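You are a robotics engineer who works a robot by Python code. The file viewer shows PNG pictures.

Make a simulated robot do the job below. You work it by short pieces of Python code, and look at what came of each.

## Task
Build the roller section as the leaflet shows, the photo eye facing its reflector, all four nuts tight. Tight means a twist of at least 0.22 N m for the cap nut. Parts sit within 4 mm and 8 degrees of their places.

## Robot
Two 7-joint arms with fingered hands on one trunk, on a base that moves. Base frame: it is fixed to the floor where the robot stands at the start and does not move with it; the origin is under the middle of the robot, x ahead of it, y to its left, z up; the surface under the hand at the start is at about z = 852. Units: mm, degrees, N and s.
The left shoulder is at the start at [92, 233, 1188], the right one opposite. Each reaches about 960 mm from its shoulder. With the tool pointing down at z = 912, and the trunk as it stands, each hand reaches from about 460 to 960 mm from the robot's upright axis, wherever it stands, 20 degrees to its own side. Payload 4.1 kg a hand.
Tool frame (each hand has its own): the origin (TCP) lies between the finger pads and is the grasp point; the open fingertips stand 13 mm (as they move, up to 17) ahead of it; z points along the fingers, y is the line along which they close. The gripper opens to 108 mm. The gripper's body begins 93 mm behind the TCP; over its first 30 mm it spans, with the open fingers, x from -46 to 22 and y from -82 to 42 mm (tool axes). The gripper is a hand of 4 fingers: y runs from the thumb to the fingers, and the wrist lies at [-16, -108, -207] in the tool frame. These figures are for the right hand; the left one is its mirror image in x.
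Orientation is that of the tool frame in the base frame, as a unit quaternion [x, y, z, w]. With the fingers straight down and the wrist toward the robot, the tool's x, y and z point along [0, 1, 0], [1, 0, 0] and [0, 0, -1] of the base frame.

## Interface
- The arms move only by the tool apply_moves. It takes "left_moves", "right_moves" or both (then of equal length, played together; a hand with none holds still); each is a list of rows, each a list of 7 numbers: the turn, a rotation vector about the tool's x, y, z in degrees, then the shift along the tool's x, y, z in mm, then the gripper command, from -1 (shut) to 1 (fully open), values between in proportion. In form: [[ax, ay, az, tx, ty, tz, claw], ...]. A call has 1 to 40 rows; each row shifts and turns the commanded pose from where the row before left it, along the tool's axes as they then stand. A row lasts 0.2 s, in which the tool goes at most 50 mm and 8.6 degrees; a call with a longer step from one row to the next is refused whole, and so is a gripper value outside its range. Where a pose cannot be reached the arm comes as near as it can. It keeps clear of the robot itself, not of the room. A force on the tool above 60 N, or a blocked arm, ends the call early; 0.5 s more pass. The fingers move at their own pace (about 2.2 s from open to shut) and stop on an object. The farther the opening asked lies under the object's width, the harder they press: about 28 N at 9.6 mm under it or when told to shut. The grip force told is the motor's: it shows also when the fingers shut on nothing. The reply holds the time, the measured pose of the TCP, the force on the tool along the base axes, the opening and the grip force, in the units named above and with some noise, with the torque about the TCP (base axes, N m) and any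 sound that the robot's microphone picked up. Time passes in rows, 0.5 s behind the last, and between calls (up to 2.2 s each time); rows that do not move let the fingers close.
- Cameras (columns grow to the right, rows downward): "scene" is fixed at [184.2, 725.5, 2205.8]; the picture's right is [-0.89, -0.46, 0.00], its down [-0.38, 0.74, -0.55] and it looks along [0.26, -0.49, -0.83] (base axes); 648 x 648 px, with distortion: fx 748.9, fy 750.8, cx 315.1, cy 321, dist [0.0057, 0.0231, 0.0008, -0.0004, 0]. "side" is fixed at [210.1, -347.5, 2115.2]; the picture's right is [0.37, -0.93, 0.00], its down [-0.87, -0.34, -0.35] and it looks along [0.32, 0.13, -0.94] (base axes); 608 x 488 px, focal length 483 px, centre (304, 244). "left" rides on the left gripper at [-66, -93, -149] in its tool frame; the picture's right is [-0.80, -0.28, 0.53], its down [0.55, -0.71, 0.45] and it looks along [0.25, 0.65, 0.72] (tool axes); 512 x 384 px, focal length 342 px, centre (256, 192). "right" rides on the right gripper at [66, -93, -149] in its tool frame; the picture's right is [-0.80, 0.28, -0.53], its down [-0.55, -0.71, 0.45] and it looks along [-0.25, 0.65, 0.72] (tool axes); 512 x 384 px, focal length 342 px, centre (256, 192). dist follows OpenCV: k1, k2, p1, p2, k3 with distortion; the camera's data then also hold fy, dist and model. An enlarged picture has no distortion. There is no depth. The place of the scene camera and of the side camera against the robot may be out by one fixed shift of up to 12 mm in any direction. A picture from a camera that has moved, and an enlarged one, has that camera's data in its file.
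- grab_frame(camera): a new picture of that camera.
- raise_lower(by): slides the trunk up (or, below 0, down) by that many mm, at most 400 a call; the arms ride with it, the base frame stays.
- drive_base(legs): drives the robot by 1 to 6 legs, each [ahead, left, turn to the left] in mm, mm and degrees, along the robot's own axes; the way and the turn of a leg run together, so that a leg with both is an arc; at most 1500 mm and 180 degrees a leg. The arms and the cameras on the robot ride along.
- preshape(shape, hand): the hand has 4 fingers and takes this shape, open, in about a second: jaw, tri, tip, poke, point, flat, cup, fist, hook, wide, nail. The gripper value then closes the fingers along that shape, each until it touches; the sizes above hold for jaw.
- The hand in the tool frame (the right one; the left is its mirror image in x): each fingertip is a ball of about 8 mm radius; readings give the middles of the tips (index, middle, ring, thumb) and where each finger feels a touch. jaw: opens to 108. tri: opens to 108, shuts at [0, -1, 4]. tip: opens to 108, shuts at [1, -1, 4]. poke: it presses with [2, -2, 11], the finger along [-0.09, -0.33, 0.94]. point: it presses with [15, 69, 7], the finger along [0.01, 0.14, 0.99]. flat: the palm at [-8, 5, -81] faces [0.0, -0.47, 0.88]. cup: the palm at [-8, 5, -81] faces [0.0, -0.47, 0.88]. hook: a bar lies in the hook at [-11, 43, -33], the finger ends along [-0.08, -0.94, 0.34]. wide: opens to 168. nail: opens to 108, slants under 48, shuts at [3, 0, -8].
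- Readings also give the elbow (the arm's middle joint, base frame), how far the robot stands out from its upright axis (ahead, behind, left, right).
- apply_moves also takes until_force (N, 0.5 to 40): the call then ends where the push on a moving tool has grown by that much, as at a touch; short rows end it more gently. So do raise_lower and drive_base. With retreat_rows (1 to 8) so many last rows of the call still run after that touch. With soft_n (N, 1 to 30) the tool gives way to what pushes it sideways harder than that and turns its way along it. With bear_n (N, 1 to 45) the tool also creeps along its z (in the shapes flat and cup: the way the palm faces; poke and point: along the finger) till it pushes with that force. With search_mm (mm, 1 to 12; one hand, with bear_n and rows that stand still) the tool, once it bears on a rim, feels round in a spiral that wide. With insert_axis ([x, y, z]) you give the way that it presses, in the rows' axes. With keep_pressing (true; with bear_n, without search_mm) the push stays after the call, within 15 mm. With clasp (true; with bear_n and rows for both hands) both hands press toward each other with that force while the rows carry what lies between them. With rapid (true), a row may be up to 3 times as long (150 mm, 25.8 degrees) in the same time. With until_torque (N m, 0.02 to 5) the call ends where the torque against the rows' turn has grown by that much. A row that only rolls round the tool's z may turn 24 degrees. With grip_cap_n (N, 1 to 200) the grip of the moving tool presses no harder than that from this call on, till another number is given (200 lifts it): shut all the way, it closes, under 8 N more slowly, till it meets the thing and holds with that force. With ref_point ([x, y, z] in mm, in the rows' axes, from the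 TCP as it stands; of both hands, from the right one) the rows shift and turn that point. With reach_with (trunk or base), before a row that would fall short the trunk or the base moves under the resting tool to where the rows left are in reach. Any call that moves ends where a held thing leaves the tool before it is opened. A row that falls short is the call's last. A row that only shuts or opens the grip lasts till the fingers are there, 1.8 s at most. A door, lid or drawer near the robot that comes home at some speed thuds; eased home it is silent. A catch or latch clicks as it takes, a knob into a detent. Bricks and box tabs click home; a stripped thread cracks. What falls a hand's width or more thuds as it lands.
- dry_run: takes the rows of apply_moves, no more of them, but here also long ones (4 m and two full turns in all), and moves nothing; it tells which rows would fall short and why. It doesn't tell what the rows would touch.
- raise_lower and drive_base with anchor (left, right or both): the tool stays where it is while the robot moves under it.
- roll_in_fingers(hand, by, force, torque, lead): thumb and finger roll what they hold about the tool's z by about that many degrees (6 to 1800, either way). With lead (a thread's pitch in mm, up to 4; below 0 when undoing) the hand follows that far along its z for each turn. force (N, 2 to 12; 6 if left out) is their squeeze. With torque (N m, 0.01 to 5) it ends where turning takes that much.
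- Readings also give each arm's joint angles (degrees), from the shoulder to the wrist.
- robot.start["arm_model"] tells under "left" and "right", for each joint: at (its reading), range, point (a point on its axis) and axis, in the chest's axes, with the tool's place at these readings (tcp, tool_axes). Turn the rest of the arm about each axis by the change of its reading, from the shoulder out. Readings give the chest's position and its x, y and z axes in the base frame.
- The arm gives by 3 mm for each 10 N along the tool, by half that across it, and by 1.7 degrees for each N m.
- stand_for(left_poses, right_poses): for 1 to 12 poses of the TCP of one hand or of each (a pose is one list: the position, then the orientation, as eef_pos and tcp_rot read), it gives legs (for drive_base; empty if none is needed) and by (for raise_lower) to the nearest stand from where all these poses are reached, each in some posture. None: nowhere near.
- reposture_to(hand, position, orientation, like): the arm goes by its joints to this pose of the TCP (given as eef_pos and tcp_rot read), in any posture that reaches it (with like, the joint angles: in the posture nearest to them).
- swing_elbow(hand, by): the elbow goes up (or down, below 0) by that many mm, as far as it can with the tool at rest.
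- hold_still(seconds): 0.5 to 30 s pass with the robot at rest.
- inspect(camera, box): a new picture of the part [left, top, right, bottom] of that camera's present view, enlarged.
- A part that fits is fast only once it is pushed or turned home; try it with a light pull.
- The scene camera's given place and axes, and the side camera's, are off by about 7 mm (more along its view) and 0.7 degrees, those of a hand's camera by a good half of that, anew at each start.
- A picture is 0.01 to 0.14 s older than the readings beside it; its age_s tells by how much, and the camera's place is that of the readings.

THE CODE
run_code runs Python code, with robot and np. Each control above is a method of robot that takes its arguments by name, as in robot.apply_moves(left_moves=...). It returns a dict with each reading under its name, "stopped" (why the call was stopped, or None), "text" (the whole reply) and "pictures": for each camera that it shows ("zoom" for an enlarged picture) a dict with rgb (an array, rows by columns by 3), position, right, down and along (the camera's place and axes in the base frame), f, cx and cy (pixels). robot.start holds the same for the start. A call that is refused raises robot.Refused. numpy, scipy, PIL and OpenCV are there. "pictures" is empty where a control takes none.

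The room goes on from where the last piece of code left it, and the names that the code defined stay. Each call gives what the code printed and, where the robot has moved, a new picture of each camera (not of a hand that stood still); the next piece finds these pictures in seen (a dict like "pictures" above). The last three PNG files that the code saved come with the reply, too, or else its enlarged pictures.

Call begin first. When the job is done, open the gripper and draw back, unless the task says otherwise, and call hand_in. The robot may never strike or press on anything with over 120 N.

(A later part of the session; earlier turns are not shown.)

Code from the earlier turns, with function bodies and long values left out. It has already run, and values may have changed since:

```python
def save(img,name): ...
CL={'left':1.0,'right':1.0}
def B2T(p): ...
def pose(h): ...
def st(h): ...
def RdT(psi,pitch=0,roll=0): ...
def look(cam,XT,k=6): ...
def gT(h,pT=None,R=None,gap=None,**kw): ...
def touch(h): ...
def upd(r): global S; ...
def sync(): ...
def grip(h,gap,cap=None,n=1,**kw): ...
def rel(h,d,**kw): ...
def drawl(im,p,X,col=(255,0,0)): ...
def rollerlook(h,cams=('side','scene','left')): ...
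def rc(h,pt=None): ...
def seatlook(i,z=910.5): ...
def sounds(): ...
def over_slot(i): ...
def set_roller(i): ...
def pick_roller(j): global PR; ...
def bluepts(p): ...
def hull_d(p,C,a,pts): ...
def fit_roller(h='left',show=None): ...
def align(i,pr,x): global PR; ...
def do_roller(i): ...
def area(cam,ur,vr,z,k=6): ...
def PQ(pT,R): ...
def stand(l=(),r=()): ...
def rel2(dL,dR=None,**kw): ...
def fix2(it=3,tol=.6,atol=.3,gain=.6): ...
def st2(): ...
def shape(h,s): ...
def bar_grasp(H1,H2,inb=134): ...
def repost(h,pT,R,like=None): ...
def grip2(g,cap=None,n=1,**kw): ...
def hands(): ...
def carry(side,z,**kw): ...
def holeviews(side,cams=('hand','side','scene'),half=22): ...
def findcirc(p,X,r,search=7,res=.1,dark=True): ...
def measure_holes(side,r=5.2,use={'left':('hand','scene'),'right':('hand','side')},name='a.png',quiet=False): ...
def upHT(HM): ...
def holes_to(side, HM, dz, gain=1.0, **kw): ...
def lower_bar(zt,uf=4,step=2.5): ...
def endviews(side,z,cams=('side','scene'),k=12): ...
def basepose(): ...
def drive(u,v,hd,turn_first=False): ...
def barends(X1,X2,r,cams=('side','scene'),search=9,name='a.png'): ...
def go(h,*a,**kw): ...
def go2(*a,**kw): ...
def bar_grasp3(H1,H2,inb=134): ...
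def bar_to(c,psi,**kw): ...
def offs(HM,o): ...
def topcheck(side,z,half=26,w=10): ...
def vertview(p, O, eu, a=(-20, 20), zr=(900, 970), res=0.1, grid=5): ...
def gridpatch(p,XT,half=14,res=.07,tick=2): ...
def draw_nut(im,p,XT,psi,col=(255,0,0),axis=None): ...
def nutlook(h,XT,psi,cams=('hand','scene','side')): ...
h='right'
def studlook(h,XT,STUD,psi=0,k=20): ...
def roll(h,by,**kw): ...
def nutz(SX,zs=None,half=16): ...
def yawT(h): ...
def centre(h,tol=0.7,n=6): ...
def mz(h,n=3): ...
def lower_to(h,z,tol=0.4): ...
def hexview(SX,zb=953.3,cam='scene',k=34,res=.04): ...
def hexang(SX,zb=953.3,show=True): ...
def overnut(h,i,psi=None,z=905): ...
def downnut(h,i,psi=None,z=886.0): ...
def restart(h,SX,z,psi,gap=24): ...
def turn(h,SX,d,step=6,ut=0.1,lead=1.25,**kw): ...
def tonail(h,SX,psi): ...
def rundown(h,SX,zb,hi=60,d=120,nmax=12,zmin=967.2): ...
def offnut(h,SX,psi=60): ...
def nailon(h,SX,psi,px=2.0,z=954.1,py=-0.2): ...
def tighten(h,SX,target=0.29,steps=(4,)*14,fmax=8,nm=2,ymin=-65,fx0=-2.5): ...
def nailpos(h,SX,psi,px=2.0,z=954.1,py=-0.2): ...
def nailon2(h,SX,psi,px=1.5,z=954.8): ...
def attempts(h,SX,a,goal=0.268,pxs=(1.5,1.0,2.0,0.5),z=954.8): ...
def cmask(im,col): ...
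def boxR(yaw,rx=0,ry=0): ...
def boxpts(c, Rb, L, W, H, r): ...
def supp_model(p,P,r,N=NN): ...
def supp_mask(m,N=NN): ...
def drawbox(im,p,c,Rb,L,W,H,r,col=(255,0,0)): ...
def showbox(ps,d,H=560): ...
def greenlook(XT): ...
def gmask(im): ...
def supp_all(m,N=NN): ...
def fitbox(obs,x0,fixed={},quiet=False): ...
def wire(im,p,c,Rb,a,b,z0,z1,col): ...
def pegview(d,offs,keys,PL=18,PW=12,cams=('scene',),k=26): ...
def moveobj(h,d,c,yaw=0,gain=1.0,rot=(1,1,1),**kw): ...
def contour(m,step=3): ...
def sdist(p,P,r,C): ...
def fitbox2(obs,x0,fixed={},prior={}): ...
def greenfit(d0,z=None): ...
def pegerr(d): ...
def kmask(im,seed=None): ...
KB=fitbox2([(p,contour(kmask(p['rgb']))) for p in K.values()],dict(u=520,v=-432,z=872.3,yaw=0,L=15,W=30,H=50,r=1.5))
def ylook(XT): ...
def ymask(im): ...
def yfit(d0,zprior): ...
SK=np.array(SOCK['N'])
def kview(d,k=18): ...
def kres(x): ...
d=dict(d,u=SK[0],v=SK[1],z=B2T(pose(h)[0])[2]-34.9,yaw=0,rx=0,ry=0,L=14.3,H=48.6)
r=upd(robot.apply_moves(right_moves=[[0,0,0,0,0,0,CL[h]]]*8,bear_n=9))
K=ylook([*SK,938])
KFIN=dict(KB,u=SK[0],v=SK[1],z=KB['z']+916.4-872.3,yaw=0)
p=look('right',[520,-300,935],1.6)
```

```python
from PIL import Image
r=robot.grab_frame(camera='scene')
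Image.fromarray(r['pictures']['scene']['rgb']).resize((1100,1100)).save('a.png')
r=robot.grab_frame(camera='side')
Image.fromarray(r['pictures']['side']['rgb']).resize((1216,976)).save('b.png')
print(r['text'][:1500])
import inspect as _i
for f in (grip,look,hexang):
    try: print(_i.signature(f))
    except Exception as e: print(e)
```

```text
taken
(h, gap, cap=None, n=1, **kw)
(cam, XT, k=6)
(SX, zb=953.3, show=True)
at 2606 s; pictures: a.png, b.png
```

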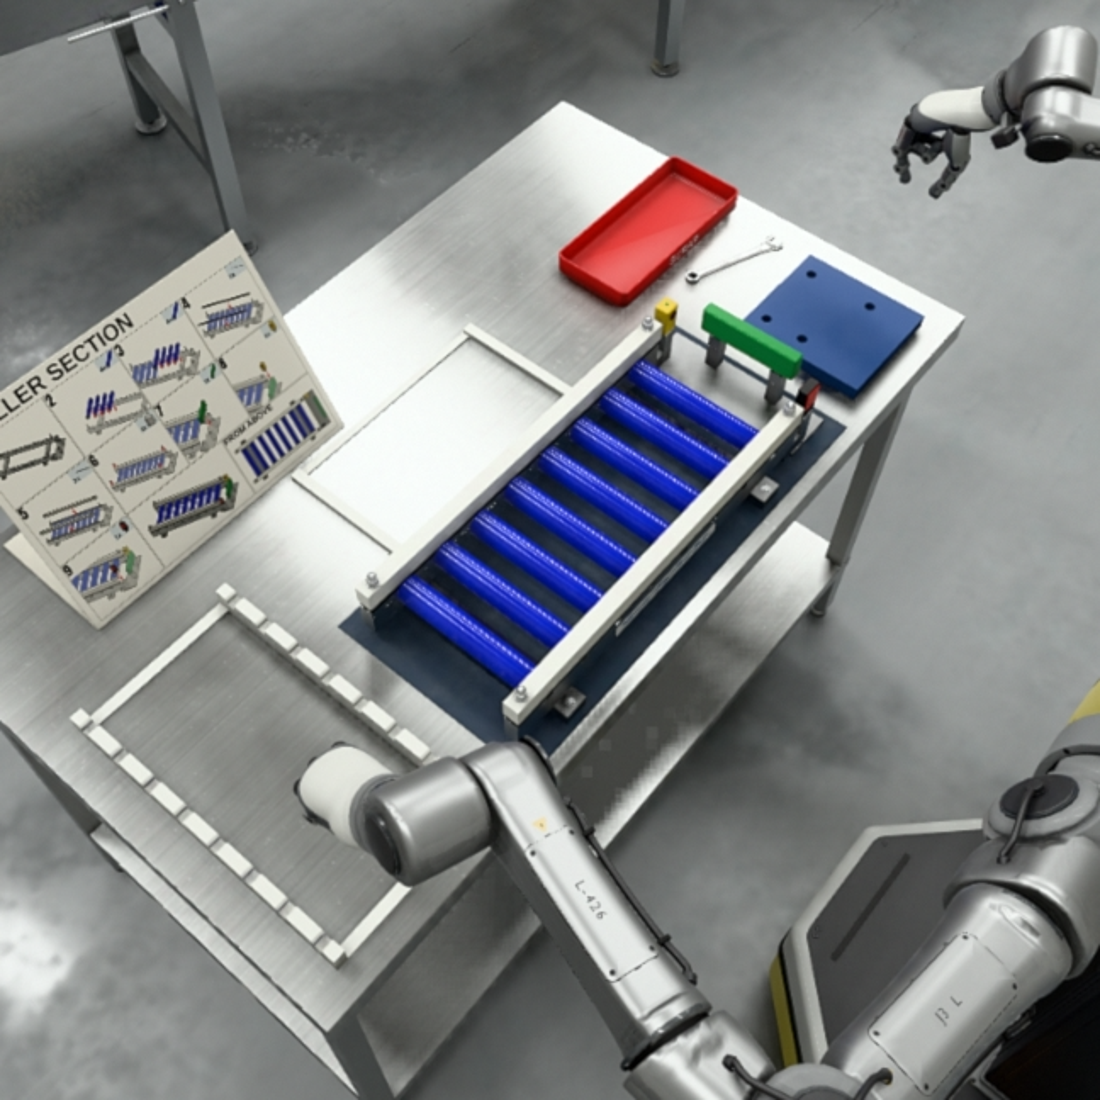

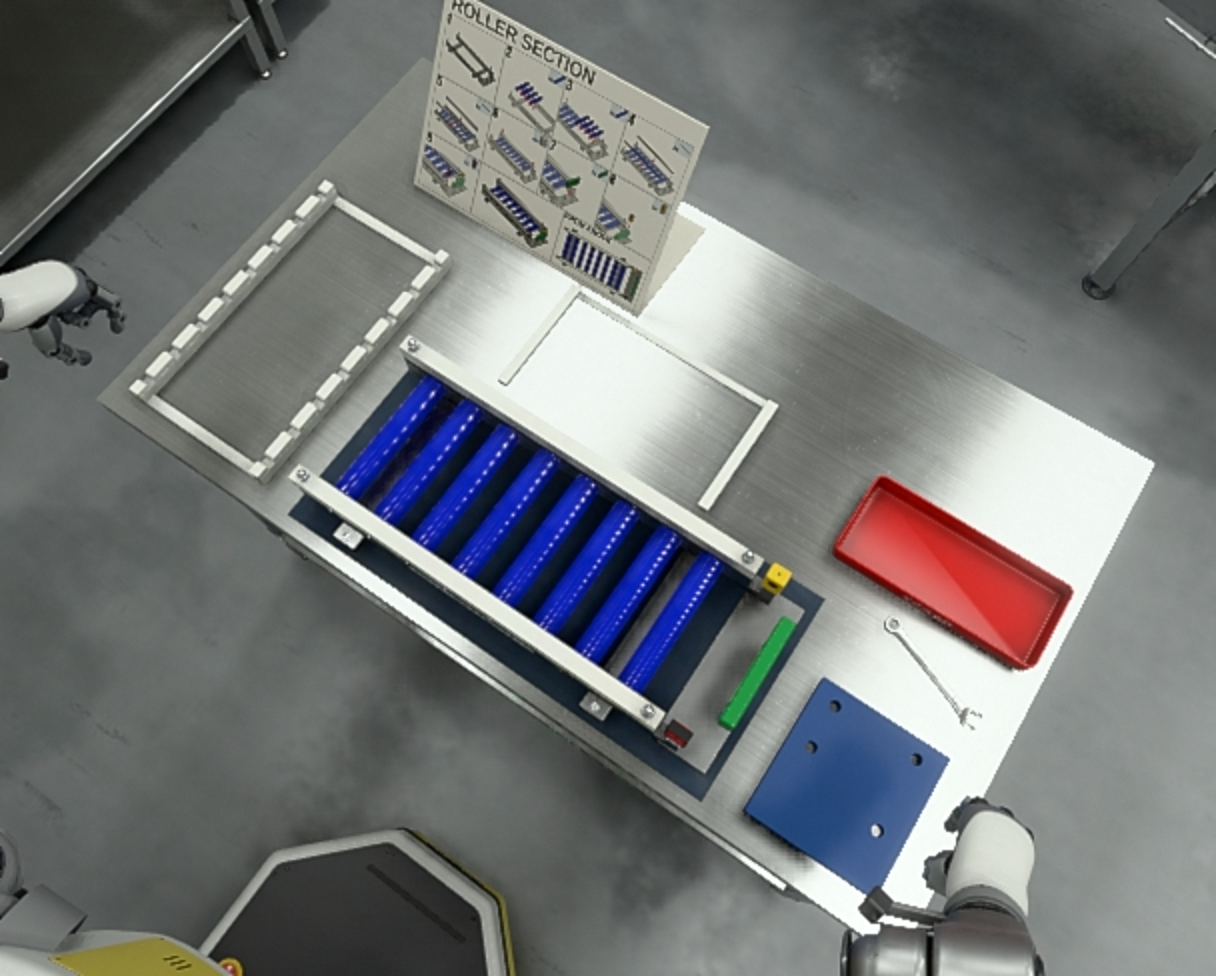

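```python
shape('right','jaw'); shape('left','jaw')
grip('right',108); grip('left',108)
print(st('right')); print(st('left'))
z1=robot.inspect(camera='scene',box=[70,205,210,345])['pictures']['zoom']['rgb']
z2=robot.inspect(camera='scene',box=[355,155,505,305])['pictures']['zoom']['rgb']
z3=robot.inspect(camera='side',box=[130,150,430,410])['pictures']['zoom']['rgb']
Image.fromarray(z1).resize((1000,1000)).save('a.png')
Image.fromarray(z2).resize((1000,1000)).save('b.png')
Image.fromarray(z3).resize((1200,1040)).save('c.png')
```

```text
right T [ 470.03 -561.66 1095.4 ] err [ 0.03 -1.66 -4.6 ] [ 0.39  0.13 -0.62] F [-0.03 -0.31  0.5 ] M [-0.02  0.05  0.  ] gap 102.8 grip 0.2
None
left T [ 408.2   517.66 1097.2 ] err [-1.   -1.46  0.9 ] [0. 0. 0.] F [-0.16  0.68 -0.7 ] M [-0.03 -0.01  0.  ] gap 102.8 grip 0.1
None
at 2608 s; pictures: scene, right, left, side, a.png, b.png, c.png
```

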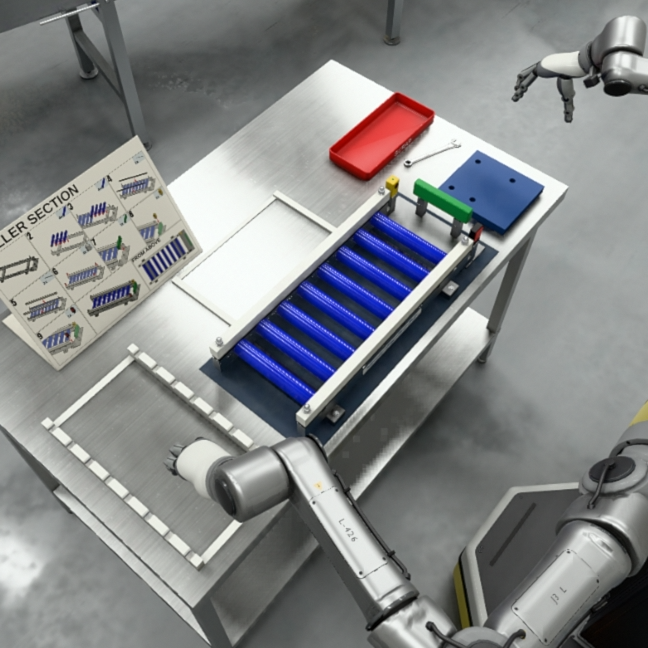

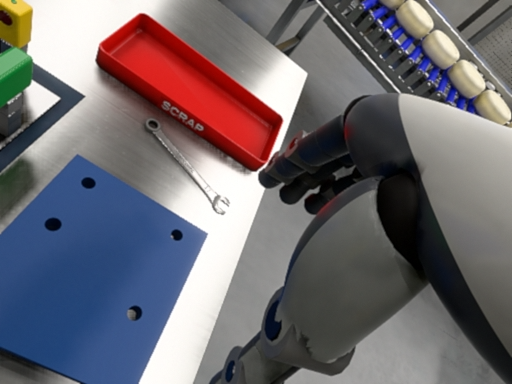

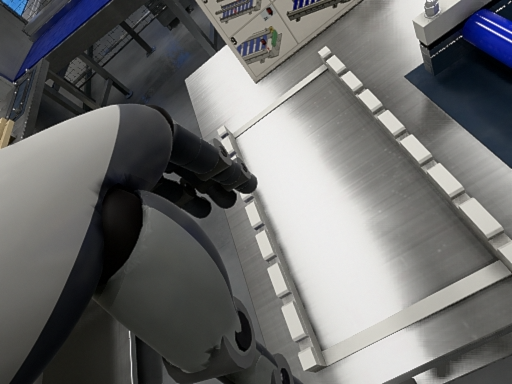

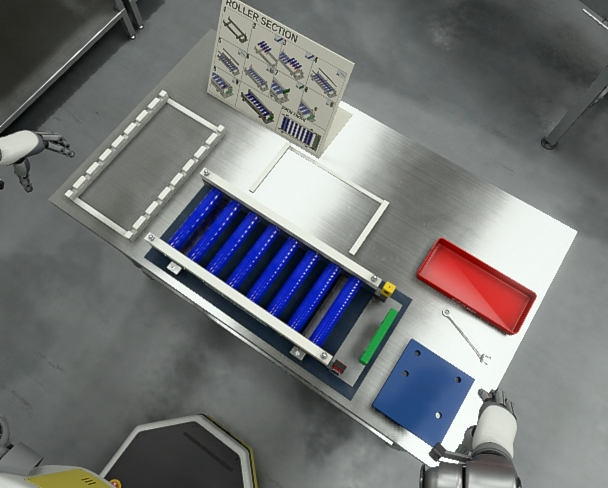

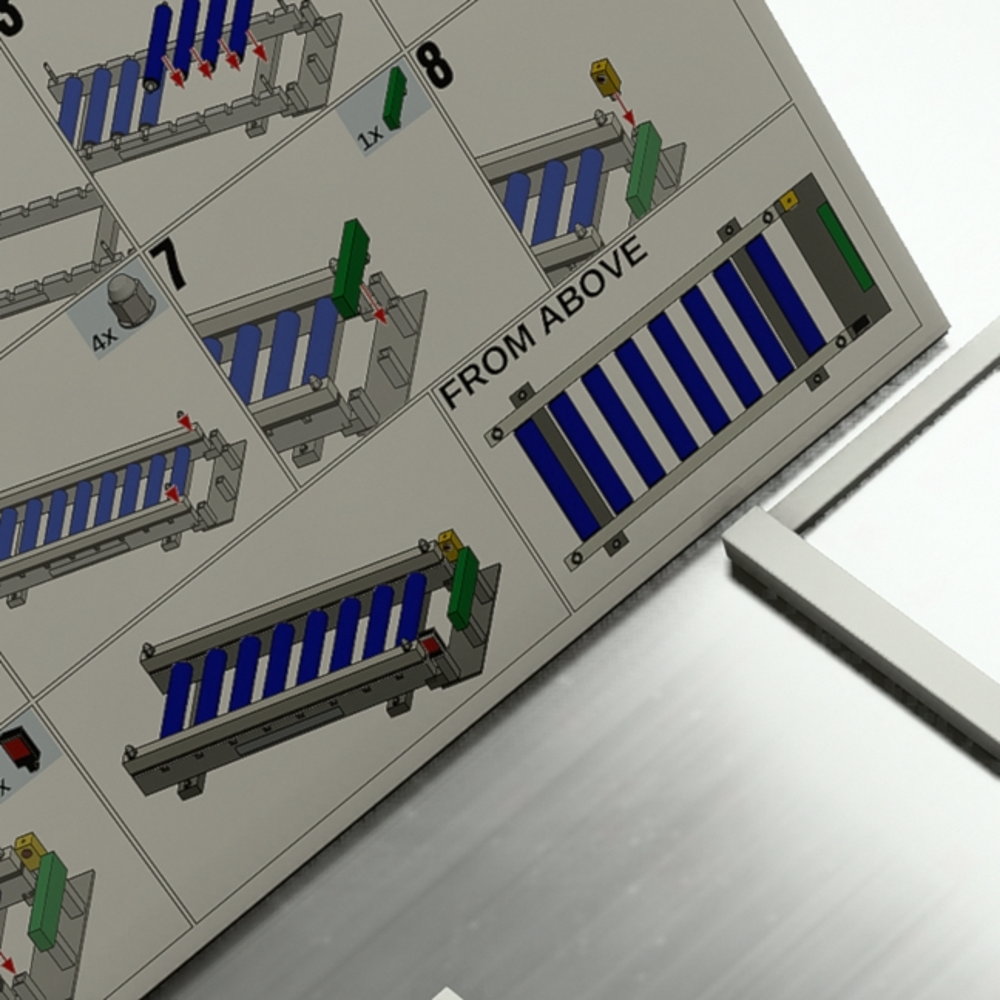

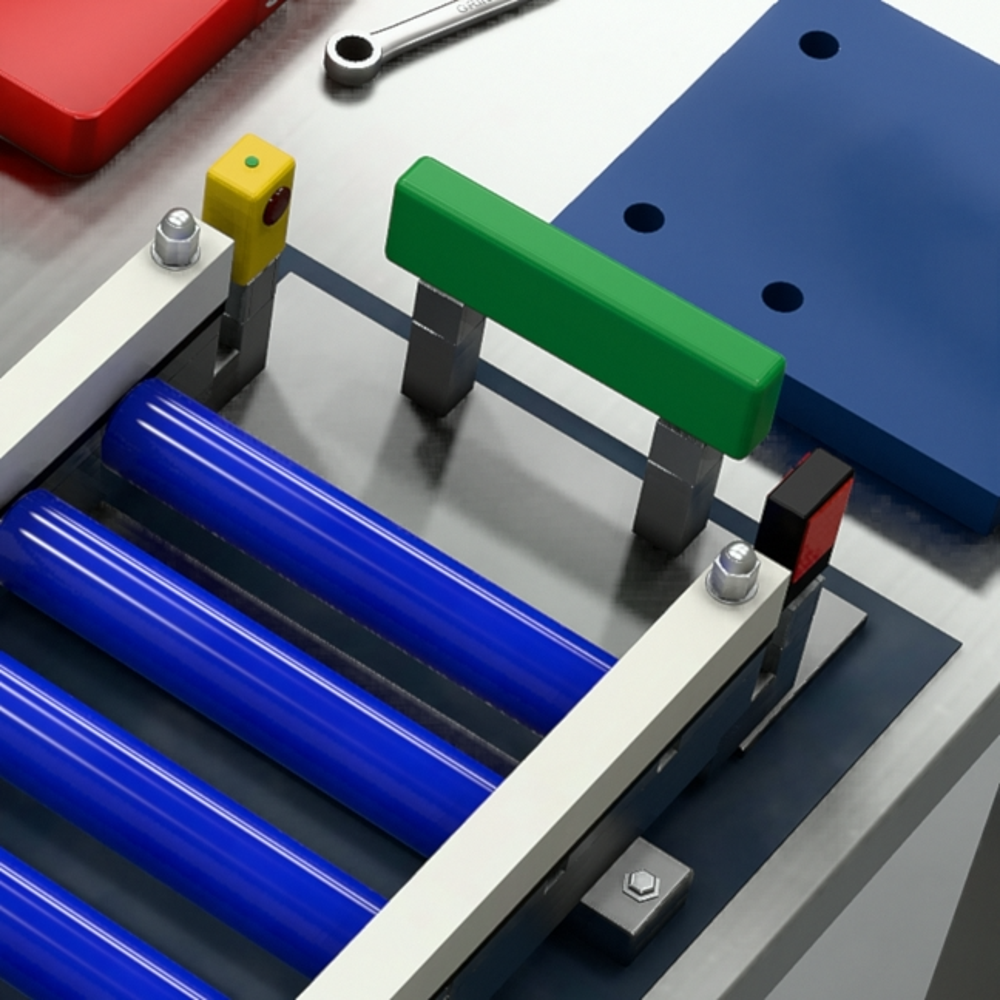

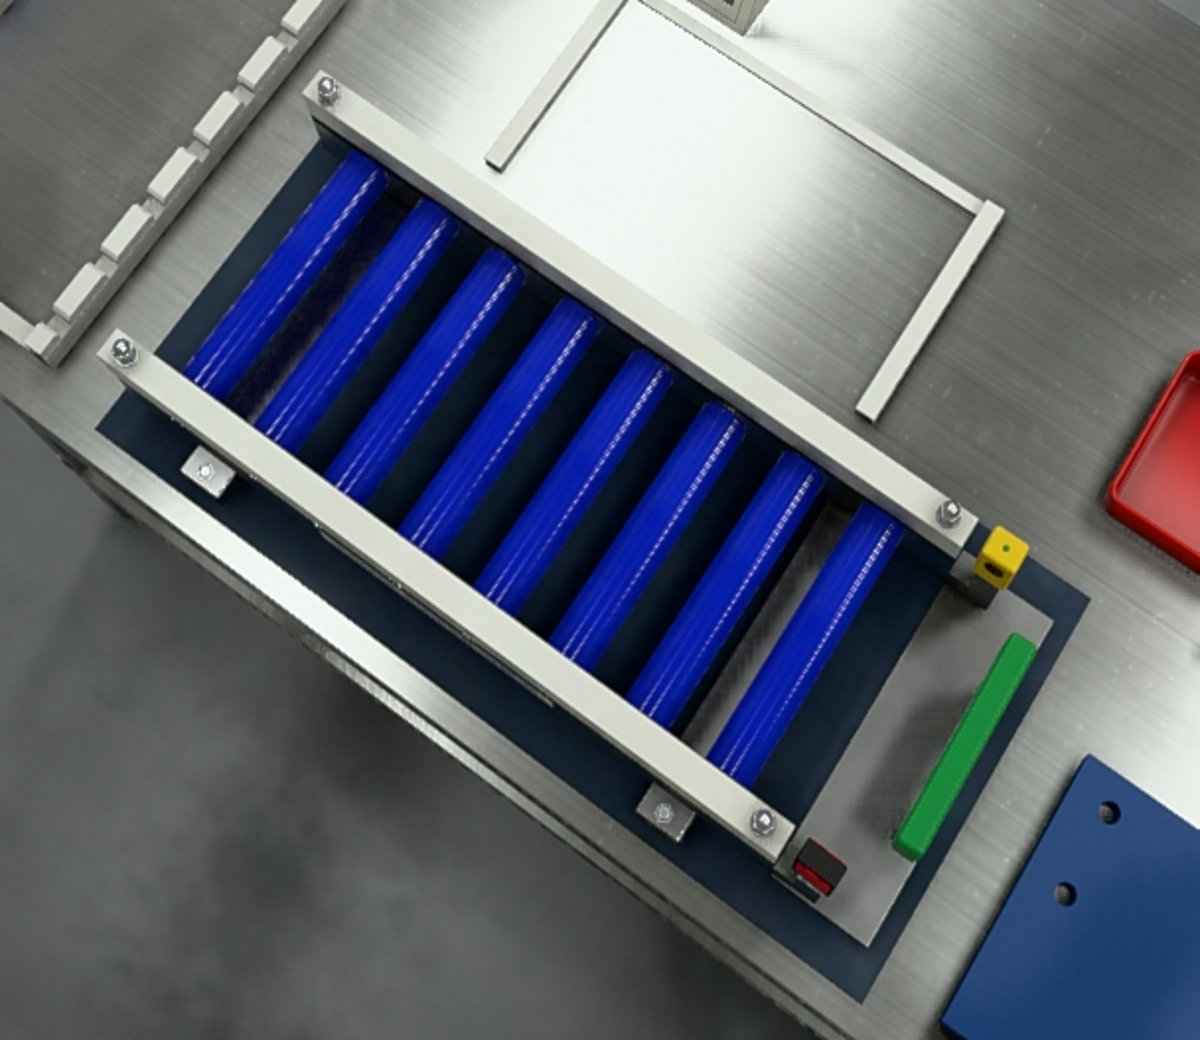

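Request:
hand_in()

```text
Handed in.
```

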